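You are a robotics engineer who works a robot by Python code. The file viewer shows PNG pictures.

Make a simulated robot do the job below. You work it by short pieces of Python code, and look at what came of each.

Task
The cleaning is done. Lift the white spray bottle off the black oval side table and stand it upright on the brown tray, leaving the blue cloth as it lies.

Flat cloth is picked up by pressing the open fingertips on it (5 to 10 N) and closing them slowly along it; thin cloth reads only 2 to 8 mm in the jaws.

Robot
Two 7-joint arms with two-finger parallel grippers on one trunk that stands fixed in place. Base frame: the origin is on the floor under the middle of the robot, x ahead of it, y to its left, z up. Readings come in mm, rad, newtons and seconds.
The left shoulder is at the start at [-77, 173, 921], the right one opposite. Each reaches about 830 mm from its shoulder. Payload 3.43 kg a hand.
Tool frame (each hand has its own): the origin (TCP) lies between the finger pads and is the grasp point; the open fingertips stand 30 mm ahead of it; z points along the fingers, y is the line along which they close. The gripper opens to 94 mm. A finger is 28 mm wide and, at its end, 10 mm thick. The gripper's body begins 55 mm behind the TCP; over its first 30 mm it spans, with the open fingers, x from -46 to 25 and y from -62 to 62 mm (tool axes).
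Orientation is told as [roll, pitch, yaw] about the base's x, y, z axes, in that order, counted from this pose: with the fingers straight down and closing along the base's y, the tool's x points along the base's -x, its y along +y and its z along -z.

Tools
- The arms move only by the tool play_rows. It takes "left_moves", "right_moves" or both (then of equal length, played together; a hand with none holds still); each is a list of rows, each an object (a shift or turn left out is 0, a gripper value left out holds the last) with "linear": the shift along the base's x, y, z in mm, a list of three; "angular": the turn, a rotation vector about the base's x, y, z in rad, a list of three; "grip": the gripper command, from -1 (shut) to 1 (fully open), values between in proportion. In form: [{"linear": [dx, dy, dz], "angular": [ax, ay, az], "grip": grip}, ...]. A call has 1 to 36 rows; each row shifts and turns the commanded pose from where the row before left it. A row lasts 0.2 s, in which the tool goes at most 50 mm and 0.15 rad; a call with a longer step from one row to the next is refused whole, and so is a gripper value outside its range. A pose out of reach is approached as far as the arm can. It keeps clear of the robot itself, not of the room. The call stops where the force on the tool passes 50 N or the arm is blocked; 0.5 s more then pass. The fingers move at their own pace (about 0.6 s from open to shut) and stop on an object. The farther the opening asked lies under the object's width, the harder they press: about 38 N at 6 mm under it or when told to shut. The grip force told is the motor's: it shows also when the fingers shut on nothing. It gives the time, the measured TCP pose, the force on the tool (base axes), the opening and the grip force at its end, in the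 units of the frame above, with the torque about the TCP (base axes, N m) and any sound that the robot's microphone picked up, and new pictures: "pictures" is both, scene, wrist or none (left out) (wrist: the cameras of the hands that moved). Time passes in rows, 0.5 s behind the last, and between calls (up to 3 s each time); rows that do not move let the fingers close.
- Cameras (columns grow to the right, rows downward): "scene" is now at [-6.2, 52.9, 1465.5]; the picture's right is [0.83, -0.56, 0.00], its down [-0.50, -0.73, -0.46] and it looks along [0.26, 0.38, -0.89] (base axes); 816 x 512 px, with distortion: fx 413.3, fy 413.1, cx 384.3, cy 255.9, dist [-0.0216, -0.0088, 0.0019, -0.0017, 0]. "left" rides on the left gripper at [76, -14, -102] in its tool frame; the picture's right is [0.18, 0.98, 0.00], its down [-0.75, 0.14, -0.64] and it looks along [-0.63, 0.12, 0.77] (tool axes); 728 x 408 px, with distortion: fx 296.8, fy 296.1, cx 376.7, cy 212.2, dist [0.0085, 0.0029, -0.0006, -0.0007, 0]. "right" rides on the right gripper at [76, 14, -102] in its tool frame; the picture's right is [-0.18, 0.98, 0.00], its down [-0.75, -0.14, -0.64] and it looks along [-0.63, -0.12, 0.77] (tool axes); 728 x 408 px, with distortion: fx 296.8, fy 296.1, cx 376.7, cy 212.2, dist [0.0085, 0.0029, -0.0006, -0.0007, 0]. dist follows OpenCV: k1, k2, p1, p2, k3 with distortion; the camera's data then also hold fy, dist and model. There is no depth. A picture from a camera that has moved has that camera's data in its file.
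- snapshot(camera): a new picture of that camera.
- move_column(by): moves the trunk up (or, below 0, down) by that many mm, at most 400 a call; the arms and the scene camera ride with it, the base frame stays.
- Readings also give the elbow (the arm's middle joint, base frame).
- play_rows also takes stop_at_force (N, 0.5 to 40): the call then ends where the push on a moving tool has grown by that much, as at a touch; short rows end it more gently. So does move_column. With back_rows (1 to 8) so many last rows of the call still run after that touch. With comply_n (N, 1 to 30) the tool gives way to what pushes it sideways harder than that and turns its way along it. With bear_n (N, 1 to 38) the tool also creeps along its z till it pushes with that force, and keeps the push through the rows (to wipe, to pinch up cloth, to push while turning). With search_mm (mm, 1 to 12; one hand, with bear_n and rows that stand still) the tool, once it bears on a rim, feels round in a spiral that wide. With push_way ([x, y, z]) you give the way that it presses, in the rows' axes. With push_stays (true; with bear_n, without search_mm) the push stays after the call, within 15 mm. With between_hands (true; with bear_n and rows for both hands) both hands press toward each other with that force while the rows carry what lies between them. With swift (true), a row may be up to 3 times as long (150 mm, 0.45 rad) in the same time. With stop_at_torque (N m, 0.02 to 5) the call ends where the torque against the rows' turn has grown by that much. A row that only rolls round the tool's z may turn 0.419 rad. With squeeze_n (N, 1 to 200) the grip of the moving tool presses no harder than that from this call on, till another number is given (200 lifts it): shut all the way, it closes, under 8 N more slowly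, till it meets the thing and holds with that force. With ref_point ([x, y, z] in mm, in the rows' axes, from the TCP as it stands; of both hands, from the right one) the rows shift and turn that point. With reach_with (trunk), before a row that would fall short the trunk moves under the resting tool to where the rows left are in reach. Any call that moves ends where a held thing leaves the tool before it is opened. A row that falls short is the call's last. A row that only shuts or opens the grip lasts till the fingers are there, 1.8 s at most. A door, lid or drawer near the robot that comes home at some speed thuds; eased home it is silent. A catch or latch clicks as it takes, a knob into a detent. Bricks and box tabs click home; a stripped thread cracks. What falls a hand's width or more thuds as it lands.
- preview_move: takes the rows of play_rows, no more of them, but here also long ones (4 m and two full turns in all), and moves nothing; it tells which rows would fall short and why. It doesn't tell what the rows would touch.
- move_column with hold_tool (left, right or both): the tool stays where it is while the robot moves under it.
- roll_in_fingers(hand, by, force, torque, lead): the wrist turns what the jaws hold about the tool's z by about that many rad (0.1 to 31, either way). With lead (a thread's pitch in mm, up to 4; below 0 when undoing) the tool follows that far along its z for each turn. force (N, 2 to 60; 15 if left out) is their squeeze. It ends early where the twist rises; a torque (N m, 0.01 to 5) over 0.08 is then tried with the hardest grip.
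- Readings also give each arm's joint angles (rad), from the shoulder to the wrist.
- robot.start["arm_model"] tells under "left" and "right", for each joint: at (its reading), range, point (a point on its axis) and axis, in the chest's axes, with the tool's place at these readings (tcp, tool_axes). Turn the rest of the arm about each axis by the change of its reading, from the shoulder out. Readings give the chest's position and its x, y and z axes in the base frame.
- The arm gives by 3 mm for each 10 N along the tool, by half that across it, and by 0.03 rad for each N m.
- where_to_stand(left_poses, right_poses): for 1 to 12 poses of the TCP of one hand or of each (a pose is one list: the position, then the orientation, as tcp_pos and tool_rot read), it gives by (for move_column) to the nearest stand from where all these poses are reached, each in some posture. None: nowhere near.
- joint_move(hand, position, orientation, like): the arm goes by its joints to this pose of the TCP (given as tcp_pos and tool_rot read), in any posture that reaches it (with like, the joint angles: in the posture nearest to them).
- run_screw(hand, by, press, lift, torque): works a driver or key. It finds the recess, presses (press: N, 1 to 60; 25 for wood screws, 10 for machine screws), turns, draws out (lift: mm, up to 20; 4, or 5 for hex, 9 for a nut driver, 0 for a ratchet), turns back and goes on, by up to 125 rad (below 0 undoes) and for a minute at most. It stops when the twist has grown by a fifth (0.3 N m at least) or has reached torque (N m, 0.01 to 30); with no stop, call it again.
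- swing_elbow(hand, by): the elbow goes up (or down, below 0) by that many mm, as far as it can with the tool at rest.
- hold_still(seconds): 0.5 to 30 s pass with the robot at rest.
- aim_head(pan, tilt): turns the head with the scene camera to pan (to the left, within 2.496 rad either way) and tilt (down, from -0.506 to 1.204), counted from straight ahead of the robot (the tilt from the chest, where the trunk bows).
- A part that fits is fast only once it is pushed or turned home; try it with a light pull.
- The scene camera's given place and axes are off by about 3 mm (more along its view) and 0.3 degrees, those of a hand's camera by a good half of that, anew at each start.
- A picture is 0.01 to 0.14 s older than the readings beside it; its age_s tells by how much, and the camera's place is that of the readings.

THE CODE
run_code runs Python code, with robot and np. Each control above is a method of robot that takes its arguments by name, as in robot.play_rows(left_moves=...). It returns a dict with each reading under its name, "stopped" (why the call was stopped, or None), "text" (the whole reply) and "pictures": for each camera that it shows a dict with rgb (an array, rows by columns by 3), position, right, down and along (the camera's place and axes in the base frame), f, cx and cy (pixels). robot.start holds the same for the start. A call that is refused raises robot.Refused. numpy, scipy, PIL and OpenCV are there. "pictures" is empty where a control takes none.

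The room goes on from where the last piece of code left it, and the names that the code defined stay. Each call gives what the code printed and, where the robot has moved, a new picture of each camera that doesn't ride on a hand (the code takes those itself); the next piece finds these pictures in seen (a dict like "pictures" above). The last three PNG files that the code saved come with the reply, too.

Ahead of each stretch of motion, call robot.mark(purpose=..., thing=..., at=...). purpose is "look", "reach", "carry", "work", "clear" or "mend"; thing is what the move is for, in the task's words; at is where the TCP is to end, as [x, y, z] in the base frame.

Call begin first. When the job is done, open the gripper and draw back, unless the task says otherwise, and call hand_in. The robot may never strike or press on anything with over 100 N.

Request:
begin()

```text
The code runs in /workdir/runs/start0.
time_s: 0.0
left_tcp_pos: [367.5, 410.2, 898.0]
left_tool_rot: [0.001, 0.0, -0.002]
left_ft_force: [0.0, 0.1, 0.5]
left_moment: [-0.01, -0.02, -0.02]
left_grip_width: 94.2
left_gripper_force: 0.1
left_joint angles: [0.274, 0.286, -0.063, 1.314, -0.257, 1.255, -0.319]
left_elbow: [87.5, 309.3, 1163.6]
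right_tcp_pos: [360.6, 49.0, 832.4]
right_tool_rot: [0.0, -0.001, 0.0]
right_ft_force: [0.5, -0.5, 0.5]
right_moment: [0.04, 0.01, -0.01]
right_grip_width: 93.9
right_gripper_force: 0.1
right_joint angles: [-0.747, 0.654, -0.23, 1.492, -0.293, 1.052, 0.681]
right_elbow: [140.4, -114.9, 1155.0]
trunk travel left (down, up): [-198.0, 137.0]
chest position: [-105.9, -0.1, 926.9]
chest axes: [[0.983, 0.0004, -0.1836], [-0.0004, 1.0, 0.0], [0.1836, 0.0001, 0.983]]
head pan, tilt: [0.974, 1.087]
at 0 s; pictures: scene
```

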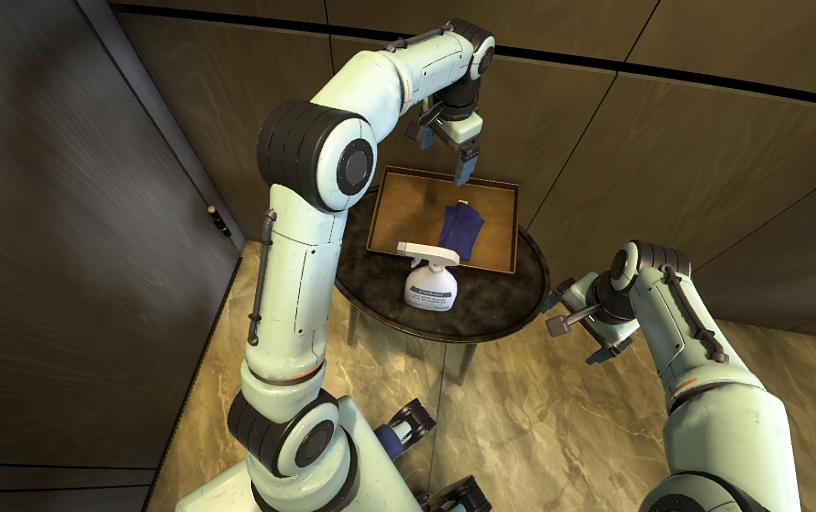

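```python
import numpy as np, cv2
from PIL import Image
print(robot.start.keys())
S=robot.start['pictures']['scene']
print({k:v for k,v in S.items() if k!='rgb'})
L=robot.snapshot(camera='left')['pictures']['left']
R=robot.snapshot(camera='right')['pictures']['right']
print({k:v for k,v in L.items() if k!='rgb'})
print({k:v for k,v in R.items() if k!='rgb'})
Image.fromarray(S['rgb']).crop((320,140,570,360)).resize((1250,1100),Image.LANCZOS).save('s.png')
Image.fromarray(L['rgb']).resize((1456,816),Image.LANCZOS).save('l.png')
Image.fromarray(R['rgb']).resize((1456,816),Image.LANCZOS).save('r.png')
print(robot.start['arm_model'])
```

```text
dict_keys(['stopped', 'text', 'time_s', 'left_tcp_pos', 'left_tool_rot', 'left_ft_force', 'left_moment', 'left_grip_width', 'left_gripper_force', 'left_joint angles', 'left_elbow', 'right_tcp_pos', 'right_tool_rot', 'right_ft_force', 'right_moment', 'right_grip_width', 'right_gripper_force', 'right_joint angles', 'right_elbow', 'trunk travel left (down, up)', 'chest position', 'chest axes', 'head pan, tilt', 'pictures', 'arm_model'])
{'position': array([  -6.2,   52.9, 1465.5]), 'right': array([ 0.8276, -0.5614,  0.    ]), 'down': array([-0.4971, -0.7329, -0.4644]), 'along': array([ 0.2607,  0.3844, -0.8856]), 'f': 413.3, 'cx': 384.3, 'cy': 255.9, 'fy': 413.1, 'dist': array([-0.0216, -0.0088,  0.0019, -0.0017,  0.    ]), 'model': 'radial', 'age_s': 0.029}
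{'position': array([290.7, 397.3, 999.9]), 'right': array([-1.858e-01,  9.826e-01, -5.000e-04]), 'down': array([0.7529, 0.1427, 0.6424]), 'along': array([ 0.6314,  0.1189, -0.7663]), 'f': 296.8, 'cx': 376.7, 'cy': 212.2, 'fy': 296.1, 'dist': array([ 0.0085,  0.0029, -0.0006, -0.0007,  0.    ]), 'model': 'radial', 'age_s': 0.04}
{'position': array([283.8,  63.1, 935.3]), 'right': array([ 0.1838,  0.983 , -0.001 ]), 'down': array([ 0.7536, -0.1403,  0.6422]), 'along': array([ 0.6311, -0.1188, -0.7666]), 'f': 296.8, 'cx': 376.7, 'cy': 212.2, 'fy': 296.1, 'dist': array([ 0.0085,  0.0029, -0.0006, -0.0007,  0.    ]), 'model': 'radial', 'age_s': 0.027}
{'left': {'at': [0.27367, 0.28641, -0.06318, 1.31388, -0.25709, 1.25454, -0.3194], 'range': [[-2.25147, 2.25147], [-1.46608, 2.05949], [-2.56563, 2.56563], [0.03491, 2.56563], [-2.86234, 2.86234], [-2.00713, 2.00713], [-3.00197, 3.00197]], 'point': [[30.0, 119.2, -148.5], [30.0, 173.4, 0.0], [56.3, 212.2, 84.6], [149.8, 309.8, 268.8], [240.9, 350.2, 288.9], [431.9, 410.6, 260.6], [444.8, 410.6, 191.8]], 'axis': [[0.0, 0.3429, 0.9394], [-0.2703, 0.9044, -0.3301], [-0.2719, -0.4007, -0.875], [-0.3281, 0.8933, -0.3071], [-0.9441, -0.2986, 0.1398], [-0.3089, 0.9494, -0.0577], [-0.1838, 0.0, 0.983]], 'slides': [False, False, False, False, False, False, False], 'tcp': [469.6, 410.6, 59.1], 'tool_axes': [[-0.983, -0.0002, -0.1838], [-0.0002, 1.0, 0.0], [0.1838, 0.0, -0.983]]}, 'right': {'at': [-0.74735, 0.65485, -0.23038, 1.49191, -0.29304, 1.05243, 0.67998], 'range': [[-2.25147, 2.25147], [-1.46608, 2.05949], [-2.56563, 2.56563], [0.03491, 2.56563], [-2.86234, 2.86234], [-2.00713, 2.00713], [-3.00197, 3.00197]], 'point': [[30.0, -119.2, -148.5], [30.0, -173.4, 0.0], [73.2, -162.1, 85.8], [199.6, -116.7, 270.6], [285.3, -62.0, 268.6],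 [438.0, 48.6, 195.1], [450.9, 48.6, 126.3]], 'axis': [[0.0, 0.3429, -0.9394], [-0.6797, 0.6891, 0.2515], [0.4467, 0.1168, 0.887], [-0.5288, 0.8342, 0.1564], [0.7547, 0.5465, -0.3631], [-0.6185, 0.7773, -0.1156], [0.1836, -0.0001, -0.983]], 'slides': [False, False, False, False, False, False, False], 'tcp': [475.7, 48.6, -6.4], 'tool_axes': [[-0.983, -0.0004, -0.1836], [-0.0004, 1.0, -0.0001], [0.1836, -0.0001, -0.983]]}}
at 0 s; pictures: s.png, l.png, r.png
```

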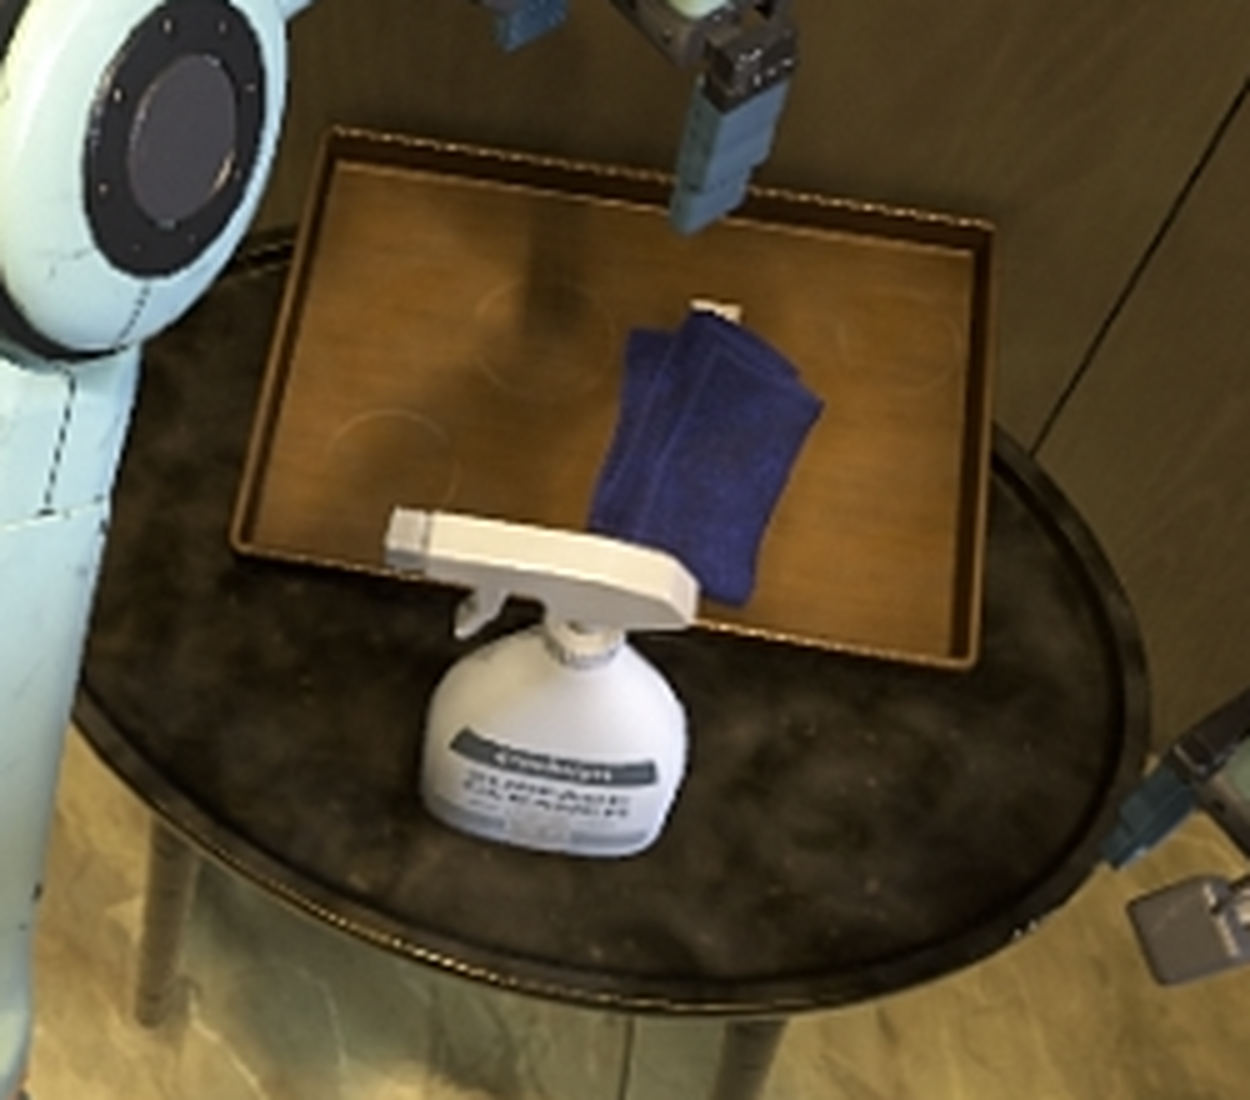

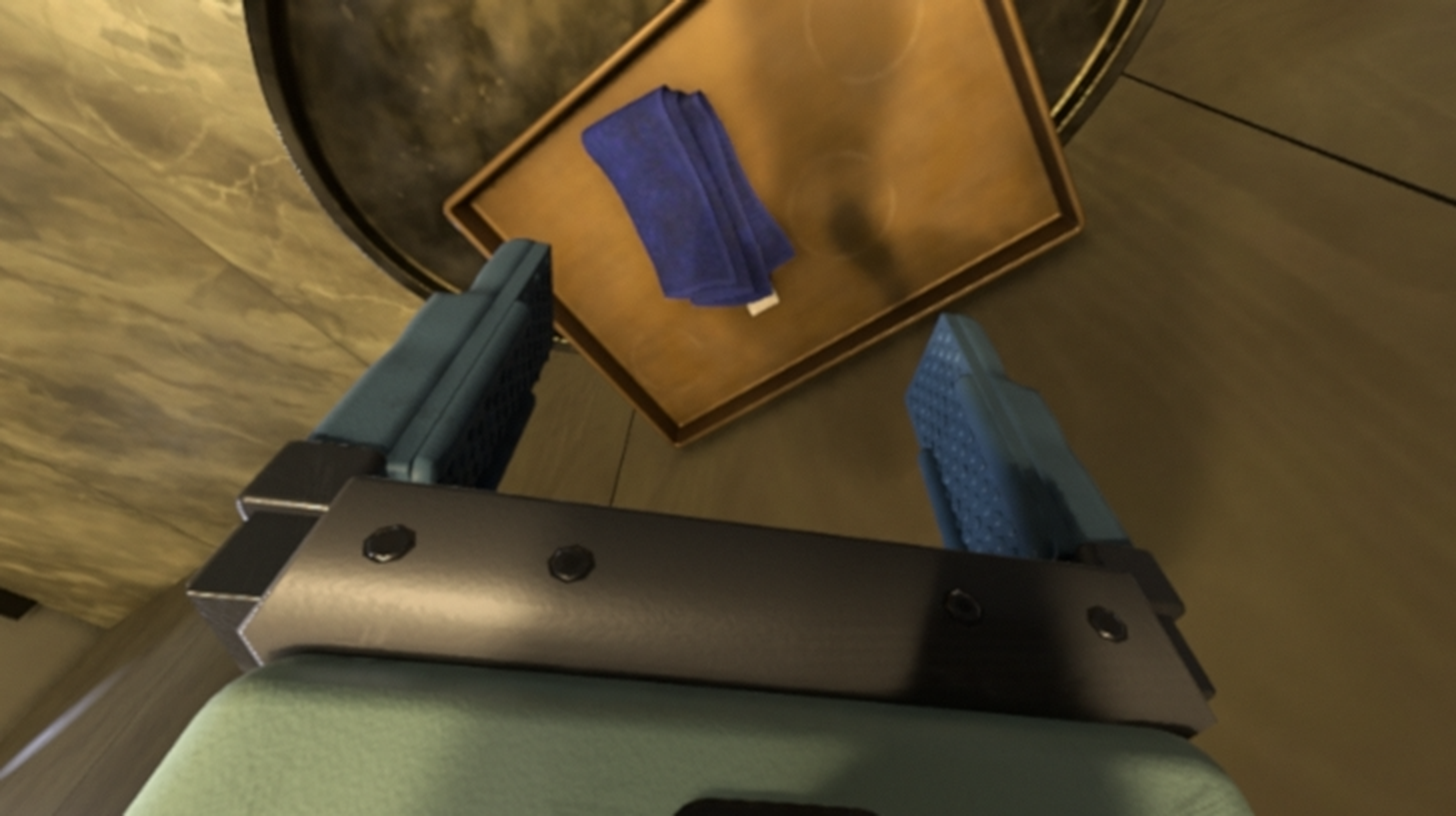

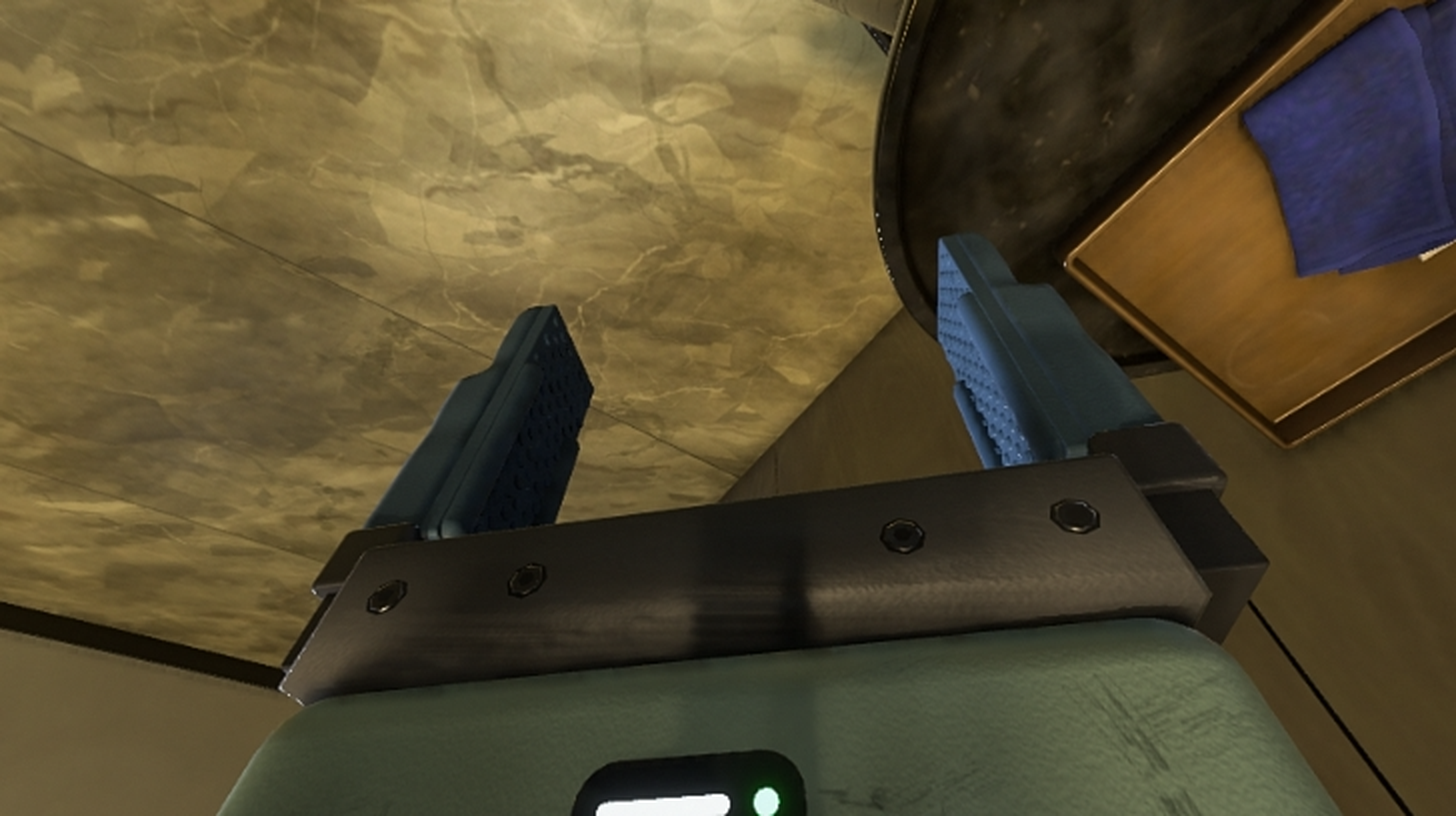

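```python
def ray(C,u,v):
    K=np.array([[C['f'],0,C['cx']],[0,C['fy'],C['cy']],[0,0,1]])
    p=cv2.undistortPoints(np.array([[[u,v]]],float),K,np.array(C['dist']))[0,0]
    d=p[0]*np.array(C['right'])+p[1]*np.array(C['down'])+np.array(C['along'])
    return np.array(C['position'],float),d/np.linalg.norm(d)
def tri(rs):
    A=np.zeros((3,3));b=np.zeros(3)
    for o,d in rs:
        M=np.eye(3)-np.outer(d,d);A+=M;b+=M@o
    p=np.linalg.solve(A,b)
    return p.round(1),[round(np.linalg.norm(np.cross(p-o,d)),1) for o,d in rs]
def onz(r,z):
    o,d=r;return (o+d*(z-o[2])/d[2]).round(1)
def proj(C,P):
    P=np.atleast_2d(np.array(P,float))-C['position']
    Q=np.stack([P@C['right'],P@C['down'],P@C['along']],1)
    K=np.array([[C['f'],0,C['cx']],[0,C['fy'],C['cy']],[0,0,1]])
    return cv2.projectPoints(Q,np.zeros(3),np.zeros(3),K,np.array(C['dist']))[0][:,0]
s=lambda x,y:ray(S,(x+.5)/5-.5+320,(y+.5)/5-.5+140)
l=lambda x,y:ray(L,(x+.5)/2-.5,(y+.5)/2-.5)
r=lambda x,y:ray(R,(x+.5)/2-.5,(y+.5)/2-.5)
print('NR',tri([s(972,665),l(447,208),r(1067,263)]))
print('FR',tri([s(995,225),l(680,445),r(1287,447)]))
print('FL',tri([s(332,130),l(1082,228)]))
print('FR in',tri([s(972,252),l(680,427),r(1277,421)]))
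print('FL in',tri([s(337,163),l(1060,213)]))
print('cloth',tri([s(745,604),l(583,133),r(1243,114)]))
print('cloth',tri([s(823,403),l(665,296),r(1299,275)]))
print('tag',tri([s(740,307),l(752,316),r(1423,260)]))
```

```text
NR (array([473. , 221.6, 597.6]), [np.float64(2.6), np.float64(0.6), np.float64(2.2)])
FR (array([651.7, 400.1, 605.1]), [np.float64(3.5), np.float64(2.0), np.float64(1.9)])
FL (array([402.8, 645.6, 606.5]), [np.float64(1.7), np.float64(1.7)])
FR in (array([639.9, 398.4, 591.5]), [np.float64(4.4), np.float64(3.1), np.float64(3.8)])
FL in (array([399.7, 634.8, 591.9]), [np.float64(2.4), np.float64(2.4)])
cloth (array([411.7, 308.7, 582.9]), [np.float64(4.0), np.float64(1.2), np.float64(3.7)])
cloth (array([516.5, 372.6, 585.8]), [np.float64(4.7), np.float64(2.4), np.float64(3.4)])
tag (array([520.2, 441.8, 585.9]), [np.float64(4.3), np.float64(3.0), np.float64(3.2)])
at 0 s; pictures: none, as the robot has not moved
```

```python
print('NL',onz(s(235,548),601))
for z in (570,580):
    print(z,[onz(s(*p),z) for p in [(425,800),(450,828),(530,850),(620,857),(655,845)]])
for z in (760,780,800,820,840):
    print(z,[onz(s(*p),z) for p in [(393,517),(432,520),(640,550),(690,590),(585,640)]])
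Image.fromarray(S['rgb']).crop((385,230,475,320)).resize((1080,1080),Image.BICUBIC).save('s.png')
```

```text
NL [223.5 466.7 601. ]
570 [array([232.2, 320.5, 570. ]), array([233.7, 302.8, 570. ]), array([257.8, 273.4, 570. ]), array([289.9, 247.5, 570. ]), array([306.8, 243.1, 570. ])]
580 [array([229.5, 317.5, 580. ]), array([231., 300., 580.]), array([254.8, 271. , 580. ]), array([286.6, 245.4, 580. ]), array([303.3, 241. , 580. ])]
760 [array([240.1, 367.5, 760. ]), array([251.9, 357.8, 760. ]), array([311.2, 301.5, 760. ]), array([316.3, 276.8, 760. ]), array([269.7, 282.5, 760. ])]
780 [array([233.1, 358.6, 780. ]), array([244.6, 349.1, 780. ]), array([302.2, 294.4, 780. ]), array([307.2, 270.5, 780. ]), array([261.9, 276. , 780. ])]
800 [array([226.1, 349.6, 800. ]), array([237.3, 340.5, 800. ]), array([293.2, 287.4, 800. ]), array([298. , 264.1, 800. ]), array([254. , 269.5, 800. ])]
820 [array([219.1, 340.7, 820. ]), array([230. , 331.9, 820. ]), array([284.2, 280.3, 820. ]), array([288.9, 257.8, 820. ]), array([246.2, 263. , 820. ])]
840 [array([212.1, 331.8, 840. ]), array([222.7, 323.2, 840. ]), array([275.2, 273.3, 840. ]), array([279.7, 251.4, 840. ]), array([238.4, 256.5, 840. ])]
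at 0 s; pictures: s.png
```

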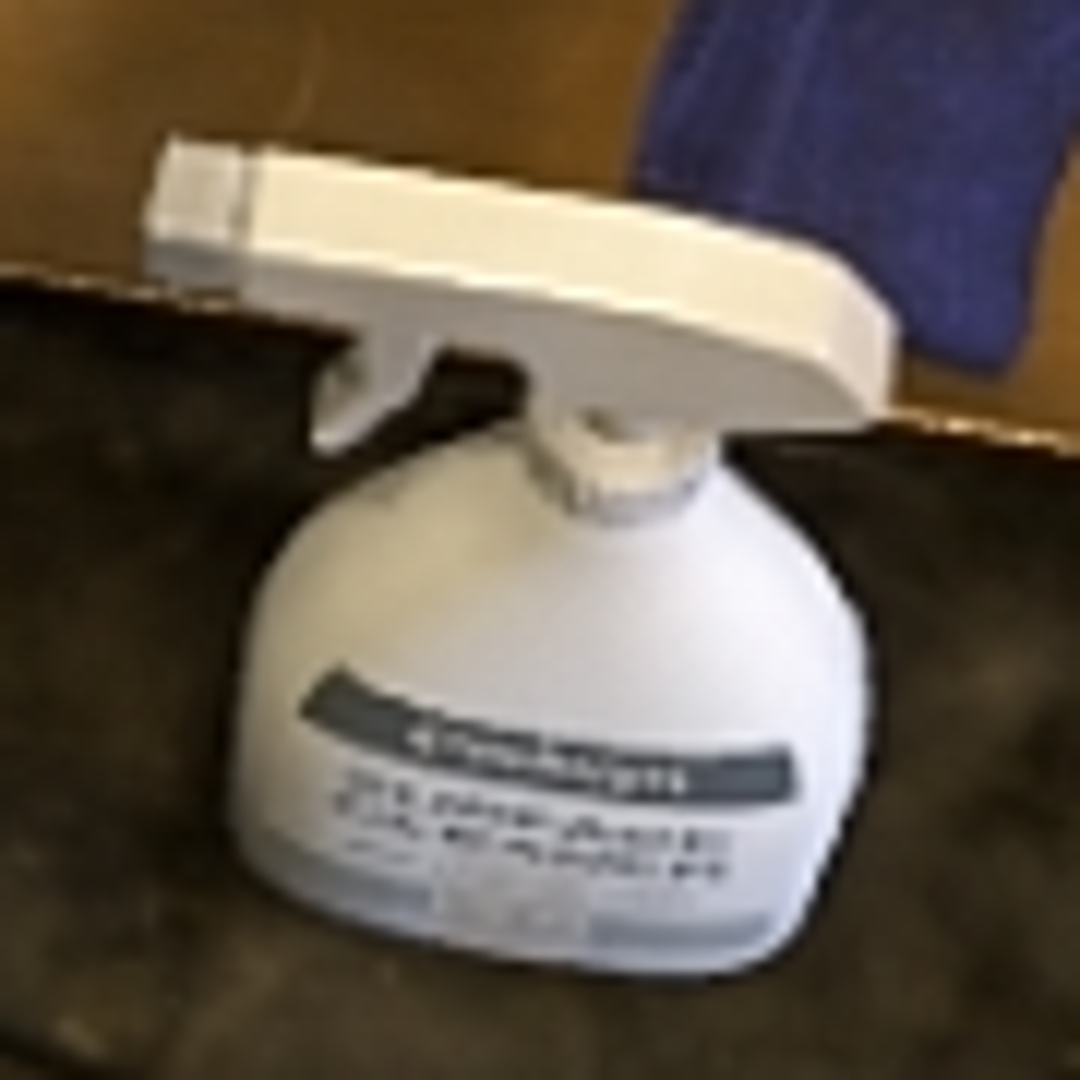

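```python
from scipy.spatial.transform import Rotation as Ro
def ease(n):
    t=np.linspace(0,1,n+1);return np.diff(t*t*(3-2*t))
def line(d,rot=(0,0,0),n=8,grip=None):
    rows=[]
    for w in ease(n):
        row={'linear':(np.array(d,float)*w).tolist(),'angular':(np.array(rot,float)*w).tolist()}
        if grip is not None: row['grip']=grip
        rows.append(row)
    return rows
p0=np.array(robot.start['left_tcp_pos'])
pre=np.array([281,291,880.])
rows=line(pre-p0,(0,0,-0.757),9)
print(robot.preview_move(left_moves=rows+[{'linear':[0,0,-100]},{'linear':[0,0,60]},{'linear':[85,195,0]},{'linear':[0,0,-60]}])['text'])
```

```text
every row is in reach
at 0 s; pictures: scene
```

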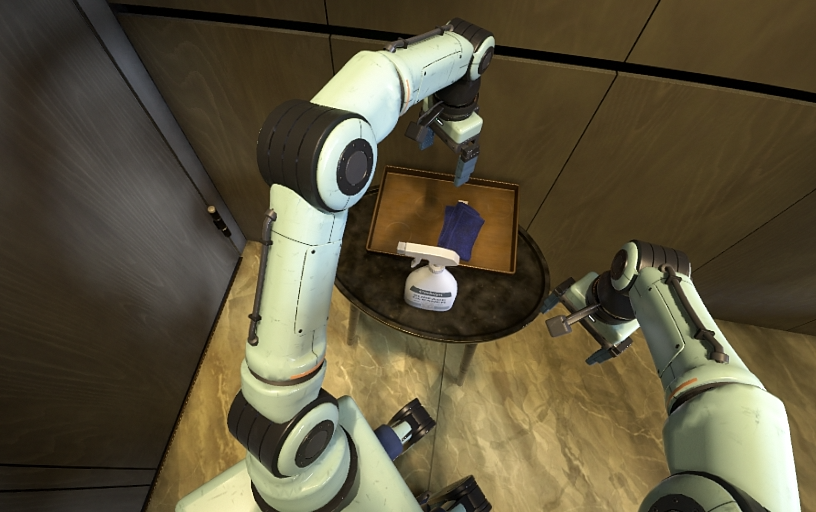

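```python
pre=np.array([281,291,885.])
rows=line(pre-p0,(0,0,-0.757),9)
robot.mark(purpose='reach',thing='white spray bottle',at=pre.tolist())
o=robot.play_rows(left_moves=rows,pictures='wrist')
print(o['text'])
L2=o['pictures']['left']
Image.fromarray(L2['rgb']).resize((1456,816),Image.LANCZOS).save('l.png')
```

```text
time_s: 2.4
left_tcp_pos: [280.7, 291.0, 886.0]
left_tool_rot: [0.005, -0.004, -0.76]
left_ft_force: [-0.4, -0.3, -0.7]
left_moment: [0.01, -0.03, 0.03]
left_grip_width: 94.2
left_gripper_force: 0.0
left_joint angles: [0.162, -0.028, 0.065, 1.934, -0.377, 1.033, -0.73]
left_elbow: [6.4, 283.7, 1210.9]
right_tcp_pos: [360.5, 49.0, 832.4]
right_tool_rot: [0.0, -0.001, 0.0]
right_ft_force: [-0.3, -0.3, -1.0]
right_moment: [0.01, 0.0, 0.01]
right_grip_width: 93.9
right_gripper_force: 0.0
right_joint angles: [-0.747, 0.654, -0.23, 1.492, -0.293, 1.052, 0.681]
right_elbow: [140.4, -114.9, 1155.0]
left joints allow a turn about the tool's z of: [2.269, -3.665]
trunk travel left (down, up): [-198.0, 137.0]
chest position: [-105.9, -0.1, 926.9]
chest axes: [[0.983, 0.0, -0.1836], [0.0, 1.0, 0.0], [0.1836, 0.0, 0.983]]
head pan, tilt: [0.974, 1.087]
at 2 s; pictures: scene, l.png
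```

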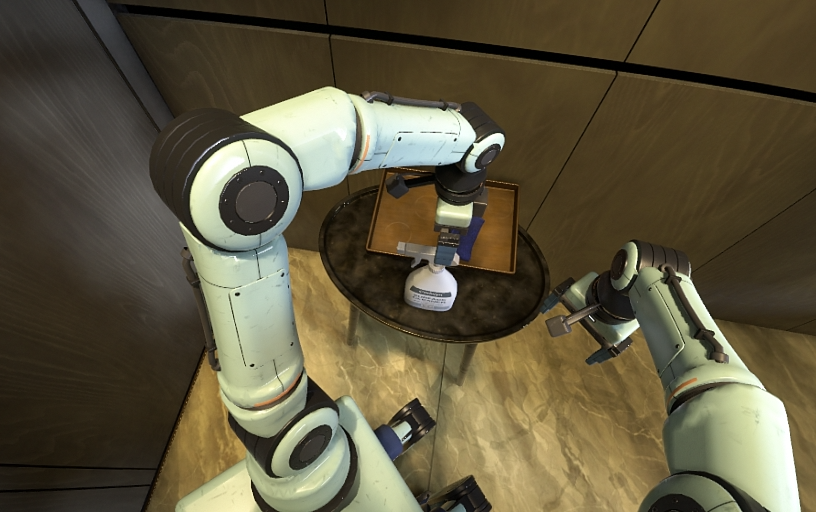

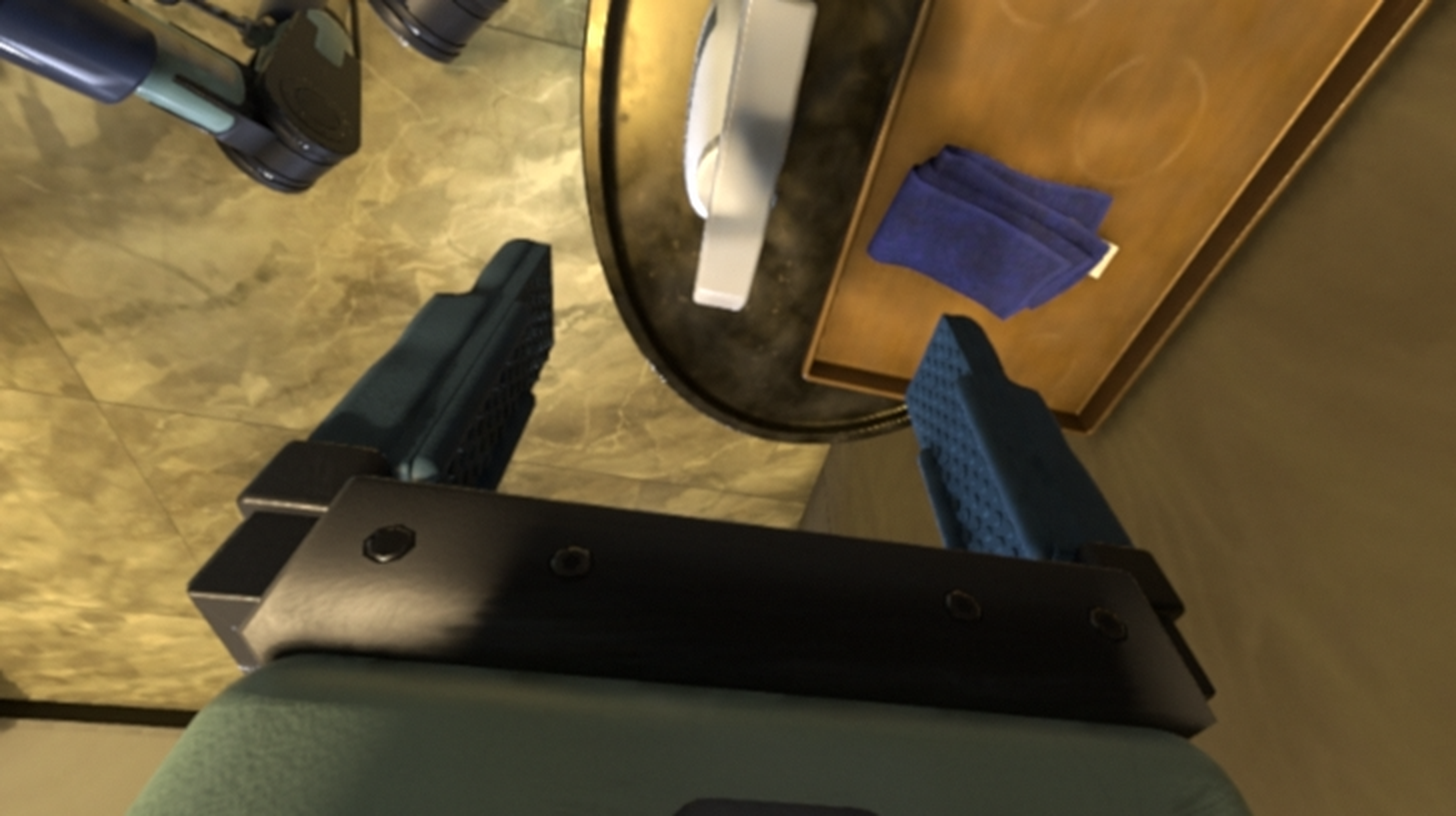

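```python
l2=lambda x,y:ray(L2,(x+.5)/2-.5,(y+.5)/2-.5)
s12=lambda x,y:ray(S,(x+.5)/12-.5+385,(y+.5)/12-.5+230)
print('NR',tri([l2(804,377),l(447,208),r(1067,263)]), tri([l2(804,377),s(972,665)]))
print('FR',tri([l2(1090,433),l(680,445),r(1287,447)]))
print('FRin',tri([l2(1079,415),l(680,427),r(1277,421)]))
print('tag',tri([l2(1099,278),l(752,316),r(1423,260)]))
print('cloth',tri([l2(868,252),l(583,133),r(1243,114)]))
for nm,P,px in [('NR',tri([l2(804,377),l(447,208),r(1067,263)])[0],(972,665)),('tag',tri([l2(1099,278),l(752,316),r(1423,260)])[0],(740,307)),('cl',tri([l2(868,252),l(583,133),r(1243,114)])[0],(745,604))]:
    print(nm,(proj(S,P)[0]-[320,140]+.5)*5-.5,px)
print('head front far top',tri([l2(815,3),s12(262,148)]))
print('head rear near',tri([l2(695,302),s12(872,405)]))
print('head rear far',tri([l2(742,309),s12(897,322)]))
print('head rear near crease',tri([l2(696,288),s12(815,362)]))
print('head rear far crease',tri([l2(746,296),s12(838,262)]))
for z in (795,805,815):
    print(z,[onz(l2(*p),z) for p in [(752,0),(815,3),(724,125),(790,135),(696,288),(746,296)]])
Image.fromarray(L2['rgb']).crop((310,0,450,170)).resize((980,1190),Image.BICUBIC).save('l.png')
```

```text
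NR (array([471.8, 219.4, 596.6]), [np.float64(2.2), np.float64(1.9), np.float64(0.6)]) (array([466.4, 221. , 607.3]), [np.float64(2.8), np.float64(2.8)])
FR (array([650.1, 397.3, 605.1]), [np.float64(1.2), np.float64(1.2), np.float64(0.6)])
FRin (array([638.9, 395.8, 591. ]), [np.float64(0.4), np.float64(2.7), np.float64(2.6)])
tag (array([519.8, 440. , 584.6]), [np.float64(0.9), np.float64(2.5), np.float64(1.7)])
cloth (array([410.9, 307. , 580.2]), [np.float64(0.9), np.float64(2.1), np.float64(1.3)])
NR [972.69356654 676.18410805] (972, 665)
tag [744.83684187 318.70081598] (740, 307)
cl [745.28660447 618.23517315] (745, 604)
head front far top (array([234.4, 338.2, 812.5]), [np.float64(1.2), np.float64(1.2)])
head rear near (array([292.4, 258.2, 791. ]), [np.float64(1.6), np.float64(1.6)])
head rear far (array([307.5, 269.1, 784.4]), [np.float64(1.7), np.float64(1.7)])
head rear near crease (array([284.7, 265.5, 801.4]), [np.float64(2.1), np.float64(2.1)])
head rear far crease (array([298.5, 277.5, 799. ]), [np.float64(2.9), np.float64(2.9)])
795 [array([225.8, 325.7, 795. ]), array([235.4, 339.3, 795. ]), array([246.6, 302.3, 795. ]), array([259.6, 317.4, 795. ]), array([284.9, 263.6, 795. ]), array([297.1, 276.8, 795. ])]
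805 [array([225.1, 326.1, 805. ]), array([234.2, 339.1, 805. ]), array([244.8, 303.9, 805. ]), array([257.2, 318.2, 805. ]), array([281.1, 267.3, 805. ]), array([292.8, 279.8, 805. ])]
815 [array([224.4, 326.5, 815. ]), array([233. , 338.8, 815. ]), array([243.1, 305.5, 815. ]), array([254.7, 319.1, 815. ]), array([277.3, 270.9, 815. ]), array([288.4, 282.7, 815. ])]
at 2 s; pictures: l.png
```

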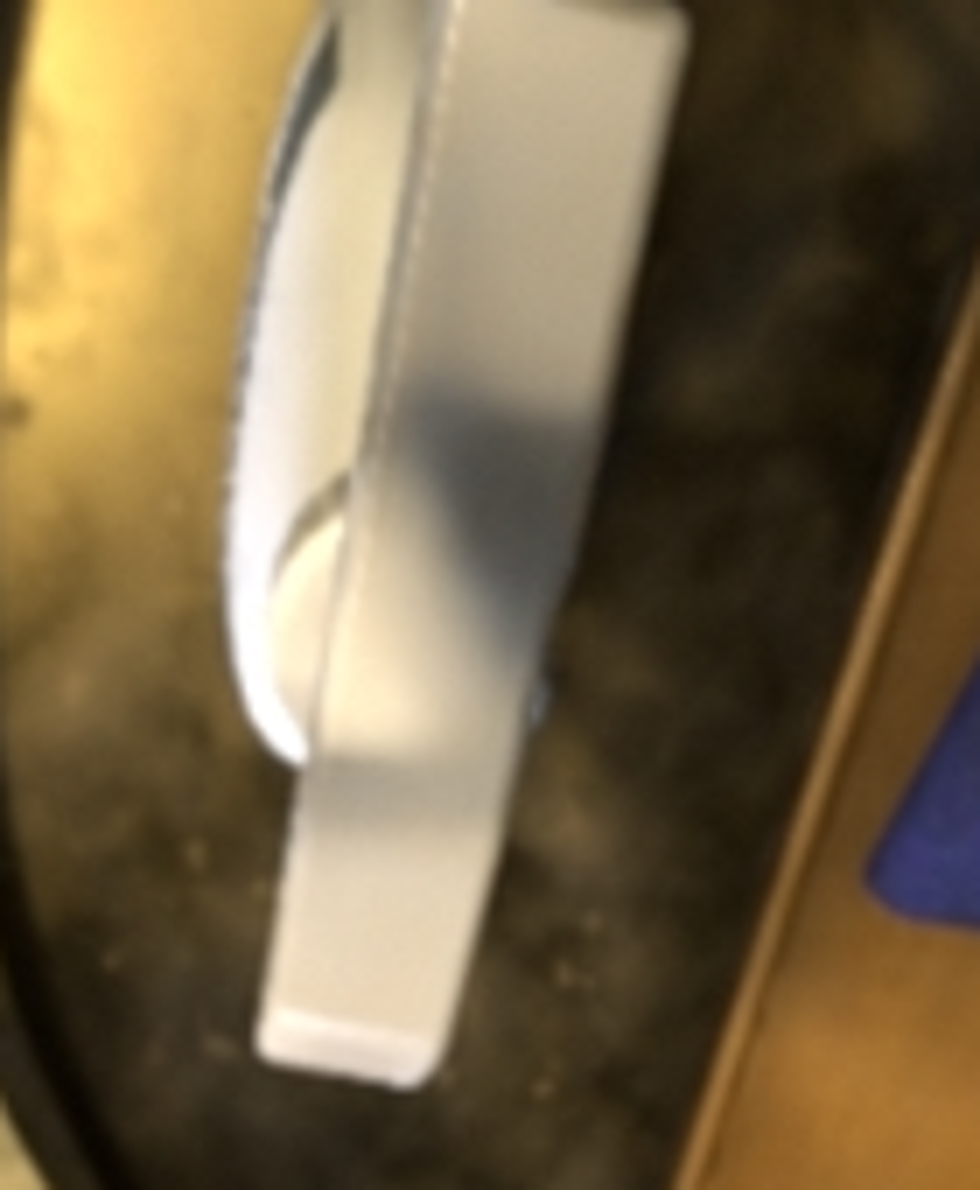

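```python
sc=lambda x,y:ray(S,(x+.5)/12-.5+385+0.3,(y+.5)/12-.5+230+2.2)
U=np.array([1,-1,0])/2**.5;V=np.array([1,1,0])/2**.5
def onv(r,v):
    o,d=r;p=o+d*(v-o@V)/(d@V);return p.round(1),round(p@U,1)
v0=561.7/2**.5
for nm,px,dv in [('top front far',(262,148),8),('top front near',(245,250),-8),('top near mid',(650,315),-9.5),('low near mid',(650,420),-9.5),('rear low',(865,425),-9),('trigger tip',(322,448),-4),('trigger root',(435,345),-6),('collar front top',(605,485),-16),('collar front low',(605,522),-16),('collar L',(530,440),0),('collar R',(715,455),0),('body L',(232,800),0),('body R',(868,690),0),('base front',(490,958),-26)]:
    print(nm,onv(sc(*px),v0+dv))
print('collar',[ (onz(l2(697,178),z), onz(l2(697,178),z)@U,onz(l2(697,178),z)@V-v0) for z in (745,755)])
print('body',[ (onz(l2(686,130),z)@V-v0) for z in (600,680)])
for p in [(946,146),(1112,197),(990,160)]:
    P=onz(l2(*p),583);print('cloth',P,P@U,P@V)
for P in [(223.5,464,0),(402,644,0),(472,220,0),(650,397,0)]:print(np.array(P)@U,np.array(P)@V)
S2=seen['scene']
for p in [(319,240),(550,285),(440,342),(365,187)]:
    P=onz(ray(S2,p[0],p[1]+2),580);print('table',P,P@U,P@V)
```

```text
top front far (array([236. , 337. , 804.7]), np.float64(-71.4))
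top front near (array([224.9, 325.5, 801.1]), np.float64(-71.2))
top near mid (array([267.5, 280.8, 804.9]), np.float64(-9.4))
low near mid (array([270.3, 277.9, 770.7]), np.float64(-5.4))
rear low (array([293.4, 255.5, 780.3]), np.float64(26.8))
trigger tip (array([238.6, 317.4, 730. ]), np.float64(-55.7))
trigger root (array([248.1, 305.1, 776.8]), np.float64(-40.3))
collar front top (array([262.3, 276.8, 758.6]), np.float64(-10.3))
collar front low (array([263.3, 275.8, 745.4]), np.float64(-8.8))
collar L (array([265. , 296.7, 737.8]), np.float64(-22.5))
collar R (array([285.9, 275.8, 743.7]), np.float64(7.2))
body L (array([235.5, 326.2, 560.9]), np.float64(-64.1))
body R (array([312.4, 249.3, 663.6]), np.float64(44.6))
base front (array([255.2, 269.7, 569.3]), np.float64(-10.2))
collar [(array([265.4, 274.2, 745. ]), np.float64(-6.222539674441629), np.float64(-15.627059864222758)), (array([263.3, 276.6, 755. ]), np.float64(-9.40452018978109), np.float64(-15.41492782986677))]
body [np.float64(-28.991378028648512), np.float64(-25.314422766478458)]
cloth [371.3 379.6 583. ] -5.868986283848354 530.9664819929785
cloth [463.1 461.5 583. ] 1.1313708498984665 653.7909298850818
cloth [395.  400.4 583. ] -3.8183766184073336 562.4327337557799
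-170.05918087536466 486.13591206575137
-171.1198410471445 739.6336931211287
178.19090885900997 489.31789258109086
178.89801564019652 740.3407999023152
table [143.4 559.4 580. ] -294.1564209736037 496.95464581790554
table [529.6 151.5 580. ] 267.3570739666336 481.61042866615753
table [233.4 189.6 580. ] 30.971277015970777 299.1061684419096
table [324.9 631.3 580. ] -216.65751775555813 676.1355041705766
at 2 s; pictures: none, as the robot has not moved
```

```python
g=np.array([275.2,286.5,792.])
robot.mark(purpose='reach',thing='white spray bottle',at=g.tolist())
rows=line(g-pre,(0,0,-0.035),6)
for i,row in enumerate(rows): row['grip']=1-0.8*(i+1)/6
o=robot.play_rows(left_moves=rows,pictures='wrist')
print(o['text'][:330], o['stopped'])
L3=o['pictures']['left']
Image.fromarray(L3['rgb']).resize((1456,816),Image.LANCZOS).save('l0.png')
if o['stopped'] is None and np.linalg.norm(o['left_ft_force'])<4:
    o=robot.play_rows(left_moves=[{'grip':-0.3},{'grip':-0.6},{'grip':-1}],pictures='wrist')
    print(o['text'])
    L4=o['pictures']['left']
    Image.fromarray(L4['rgb']).resize((1456,816),Image.LANCZOS).save('l.png')
```

```text
time_s: 4.0
left_tcp_pos: [274.8, 286.5, 794.1]
left_tool_rot: [-0.001, -0.001, -0.791]
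left_ft_force: [-1.2, 0.0, -0.4]
left_moment: [0.0, 0.01, 0.02]
left_grip_width: 56.1
left_gripper_force: 0.0
left_joint angles: [0.195, 0.119, 0.023, 2.072, -0.457, 0.75, -0.691]
left_elbow: [47.1, 294.8, 1195.6]
right_tcp_pos: [360.5, 49.0, None
time_s: 5.3
left_tcp_pos: [275.0, 286.6, 794.0]
left_tool_rot: [-0.001, -0.001, -0.791]
left_ft_force: [0.1, 0.6, 0.2]
left_mean force: [0.09, -0.14, 0.19]
left_moment: [-0.02, 0.0, -0.01]
left_grip_width: 22.5
left_gripper_force: 37.9
left_joint angles: [0.195, 0.119, 0.023, 2.072, -0.457, 0.75, -0.691]
left_elbow: [47.1, 294.8, 1195.6]
right_tcp_pos: [360.6, 49.0, 832.4]
right_tool_rot: [0.0, -0.001, 0.0]
right_ft_force: [-0.3, 0.2, 0.2]
right_mean force: [-0.12, 0.22, 0.0]
right_moment: [0.02, 0.03, 0.06]
right_grip_width: 93.9
right_gripper_force: 0.1
right_joint angles: [-0.747, 0.654, -0.23, 1.492, -0.293, 1.052, 0.681]
right_elbow: [140.4, -114.9, 1155.0]
left joints allow a turn about the tool's z of: [2.269, -3.665]
trunk travel left (down, up): [-198.0, 137.0]
chest position: [-105.9, -0.1, 926.9]
chest axes: [[0.983, 0.0, -0.1837], [0.0, 1.0, 0.0], [0.1837, 0.0, 0.983]]
head pan, tilt: [0.974, 1.087]
at 5 s; pictures: scene, l0.png, l.png
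```

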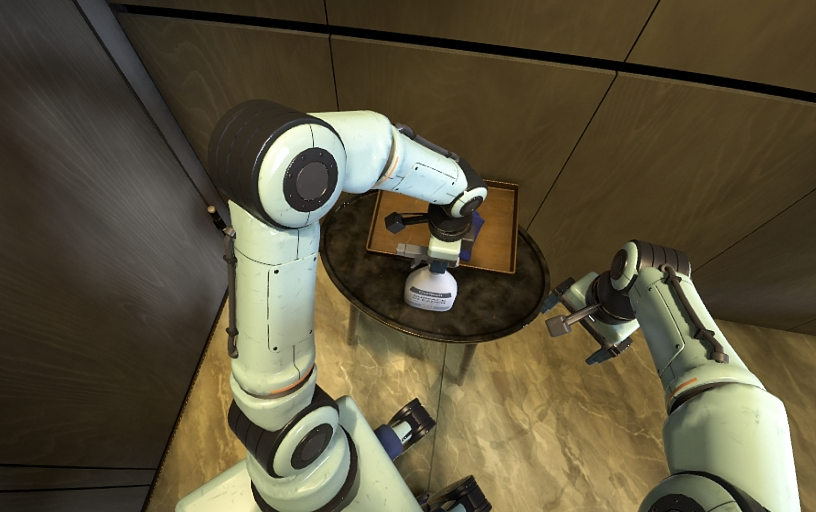

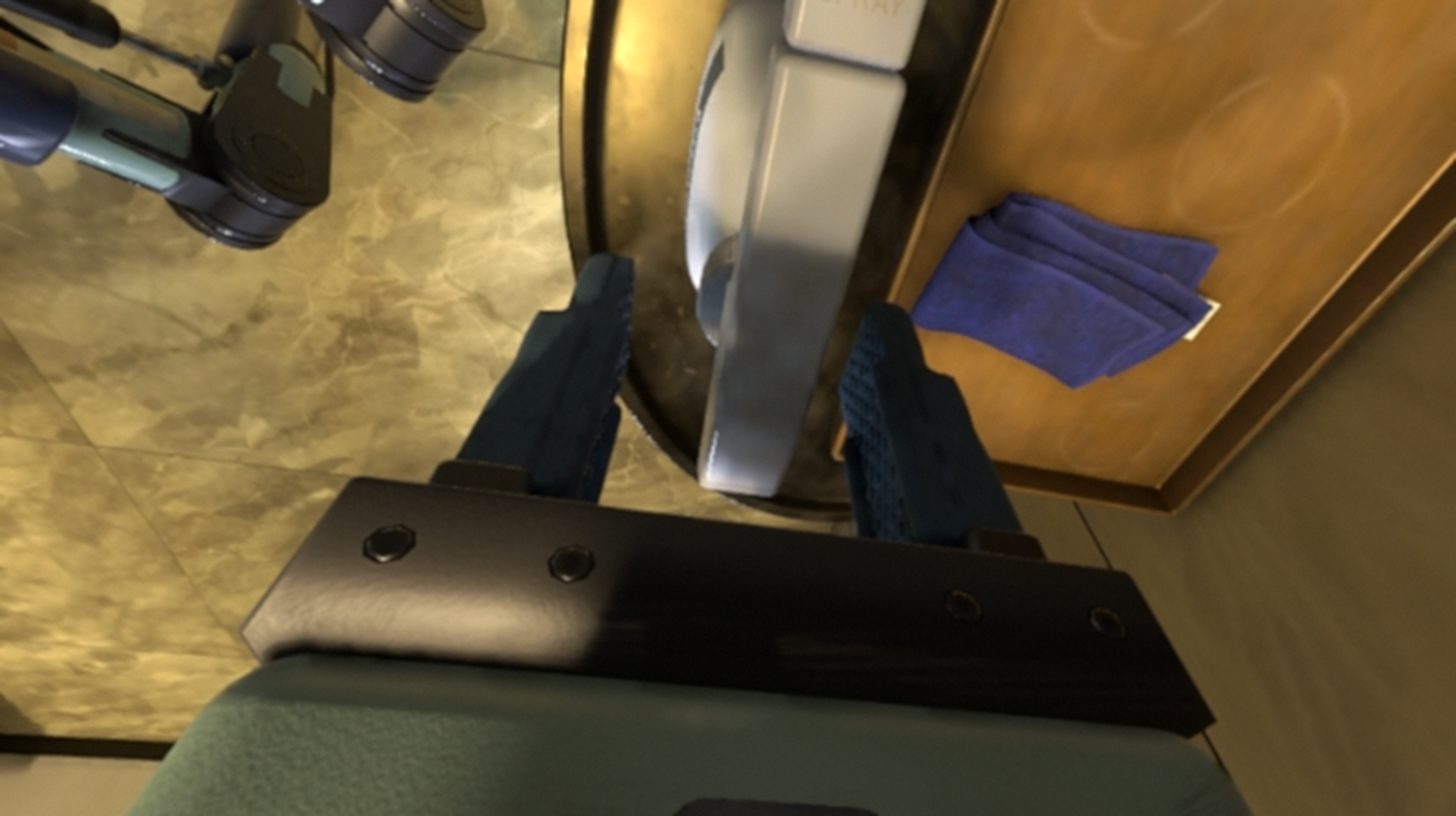

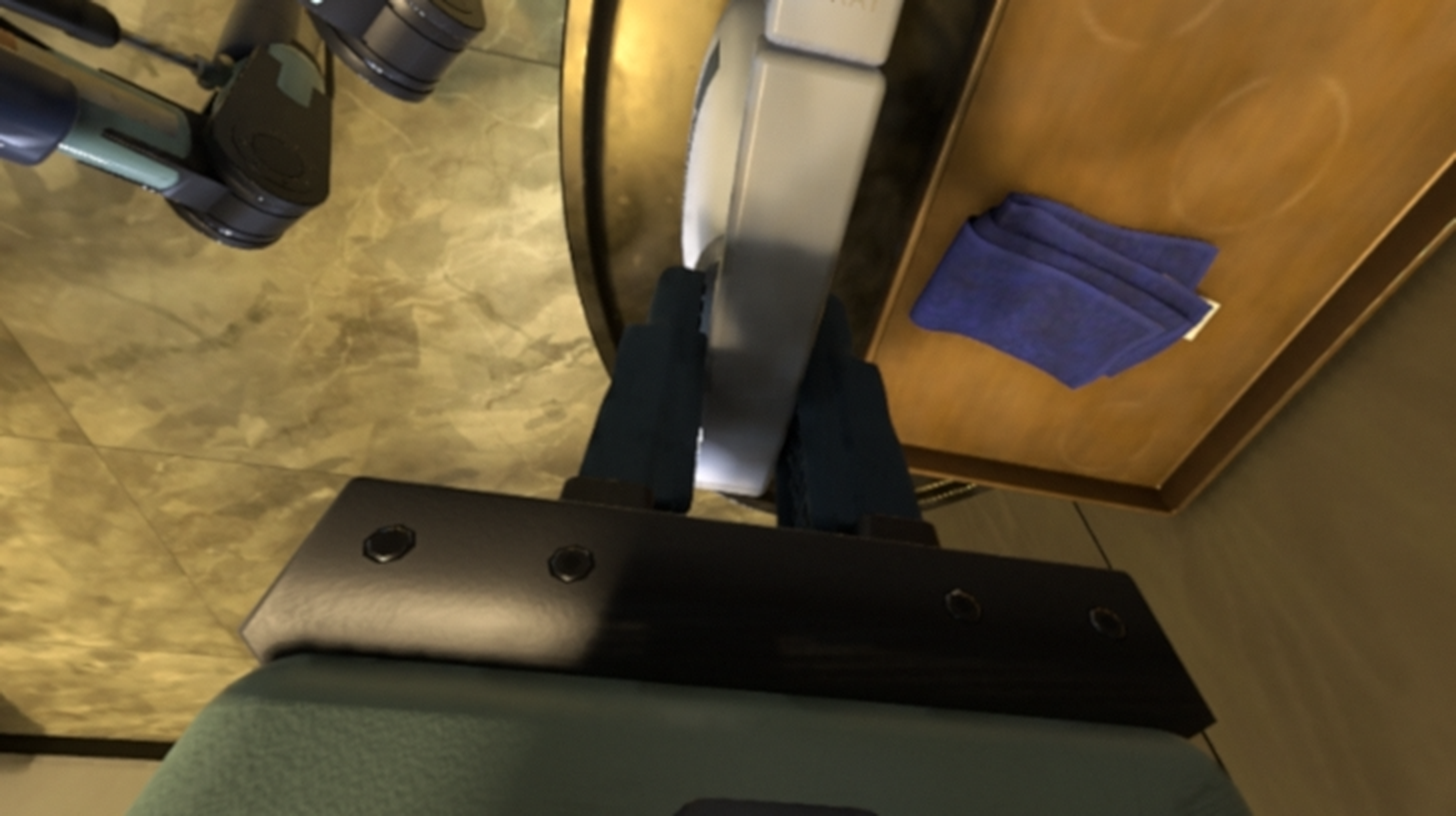

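```python
tgt=-85*U+592*V
d=tgt-np.array([g[0],g[1],0])
sm=lambda t:(lambda t:t*t*(3-2*t))(np.clip(t,0,1))
k=np.arange(0,17)
P=np.outer(sm((k-2.5)/11.5),d)
P[:,2]=72*sm(k/6)-37*sm((k-11.5)/4.5)
rows=[{'linear':x.tolist()} for x in np.diff(P,axis=0)]
print(np.c_[P@V,P[:,2]].round(0).tolist())
robot.mark(purpose='carry',thing='white spray bottle',at=[float(tgt[0]),float(tgt[1]),805.])
o=robot.play_rows(left_moves=rows,pictures='both')
print(o['text'])
L5=o['pictures']['left'];S5=o['pictures']['scene']
Image.fromarray(L5['rgb']).resize((1456,816),Image.LANCZOS).save('l.png')
Image.fromarray(S5['rgb']).crop((320,110,570,330)).resize((1250,1100),Image.LANCZOS).save('s.png')
```

```text
[[0.0, 0.0], [0.0, 5.0], [0.0, 19.0], [1.0, 36.0], [9.0, 53.0], [24.0, 67.0], [43.0, 72.0], [66.0, 72.0], [91.0, 72.0], [116.0, 72.0], [141.0, 72.0], [162.0, 72.0], [179.0, 71.0], [191.0, 62.0], [195.0, 50.0], [195.0, 40.0], [195.0, 35.0]]
time_s: 8.9
left_tcp_pos: [357.4, 481.0, 827.9]
left_tool_rot: [-0.001, -0.001, -0.791]
left_ft_force: [0.3, -0.2, -3.7]
left_moment: [0.01, 0.0, -0.01]
left_grip_width: 22.5
left_gripper_force: 38.0
left_joint angles: [0.445, 0.422, -0.084, 1.257, -0.185, 1.134, -1.288]
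left_elbow: [113.2, 337.9, 1128.7]
right_tcp_pos: [360.7, 49.2, 832.4]
right_tool_rot: [0.0, -0.001, 0.0]
right_ft_force: [-0.7, -0.2, 0.3]
right_moment: [-0.01, 0.05, 0.04]
right_grip_width: 93.9
right_gripper_force: 0.1
right_joint angles: [-0.747, 0.654, -0.23, 1.492, -0.293, 1.052, 0.681]
right_elbow: [140.4, -114.9, 1155.0]
left joints allow a turn about the tool's z of: [1.92, -4.887]
trunk travel left (down, up): [-198.0, 137.0]
chest position: [-105.8, 0.1, 926.9]
chest axes: [[0.983, 0.0, -0.1838], [0.0, 1.0, -0.0002], [0.1838, 0.0002, 0.983]]
head pan, tilt: [0.974, 1.087]
at 9 s; pictures: scene, l.png, s.png
```

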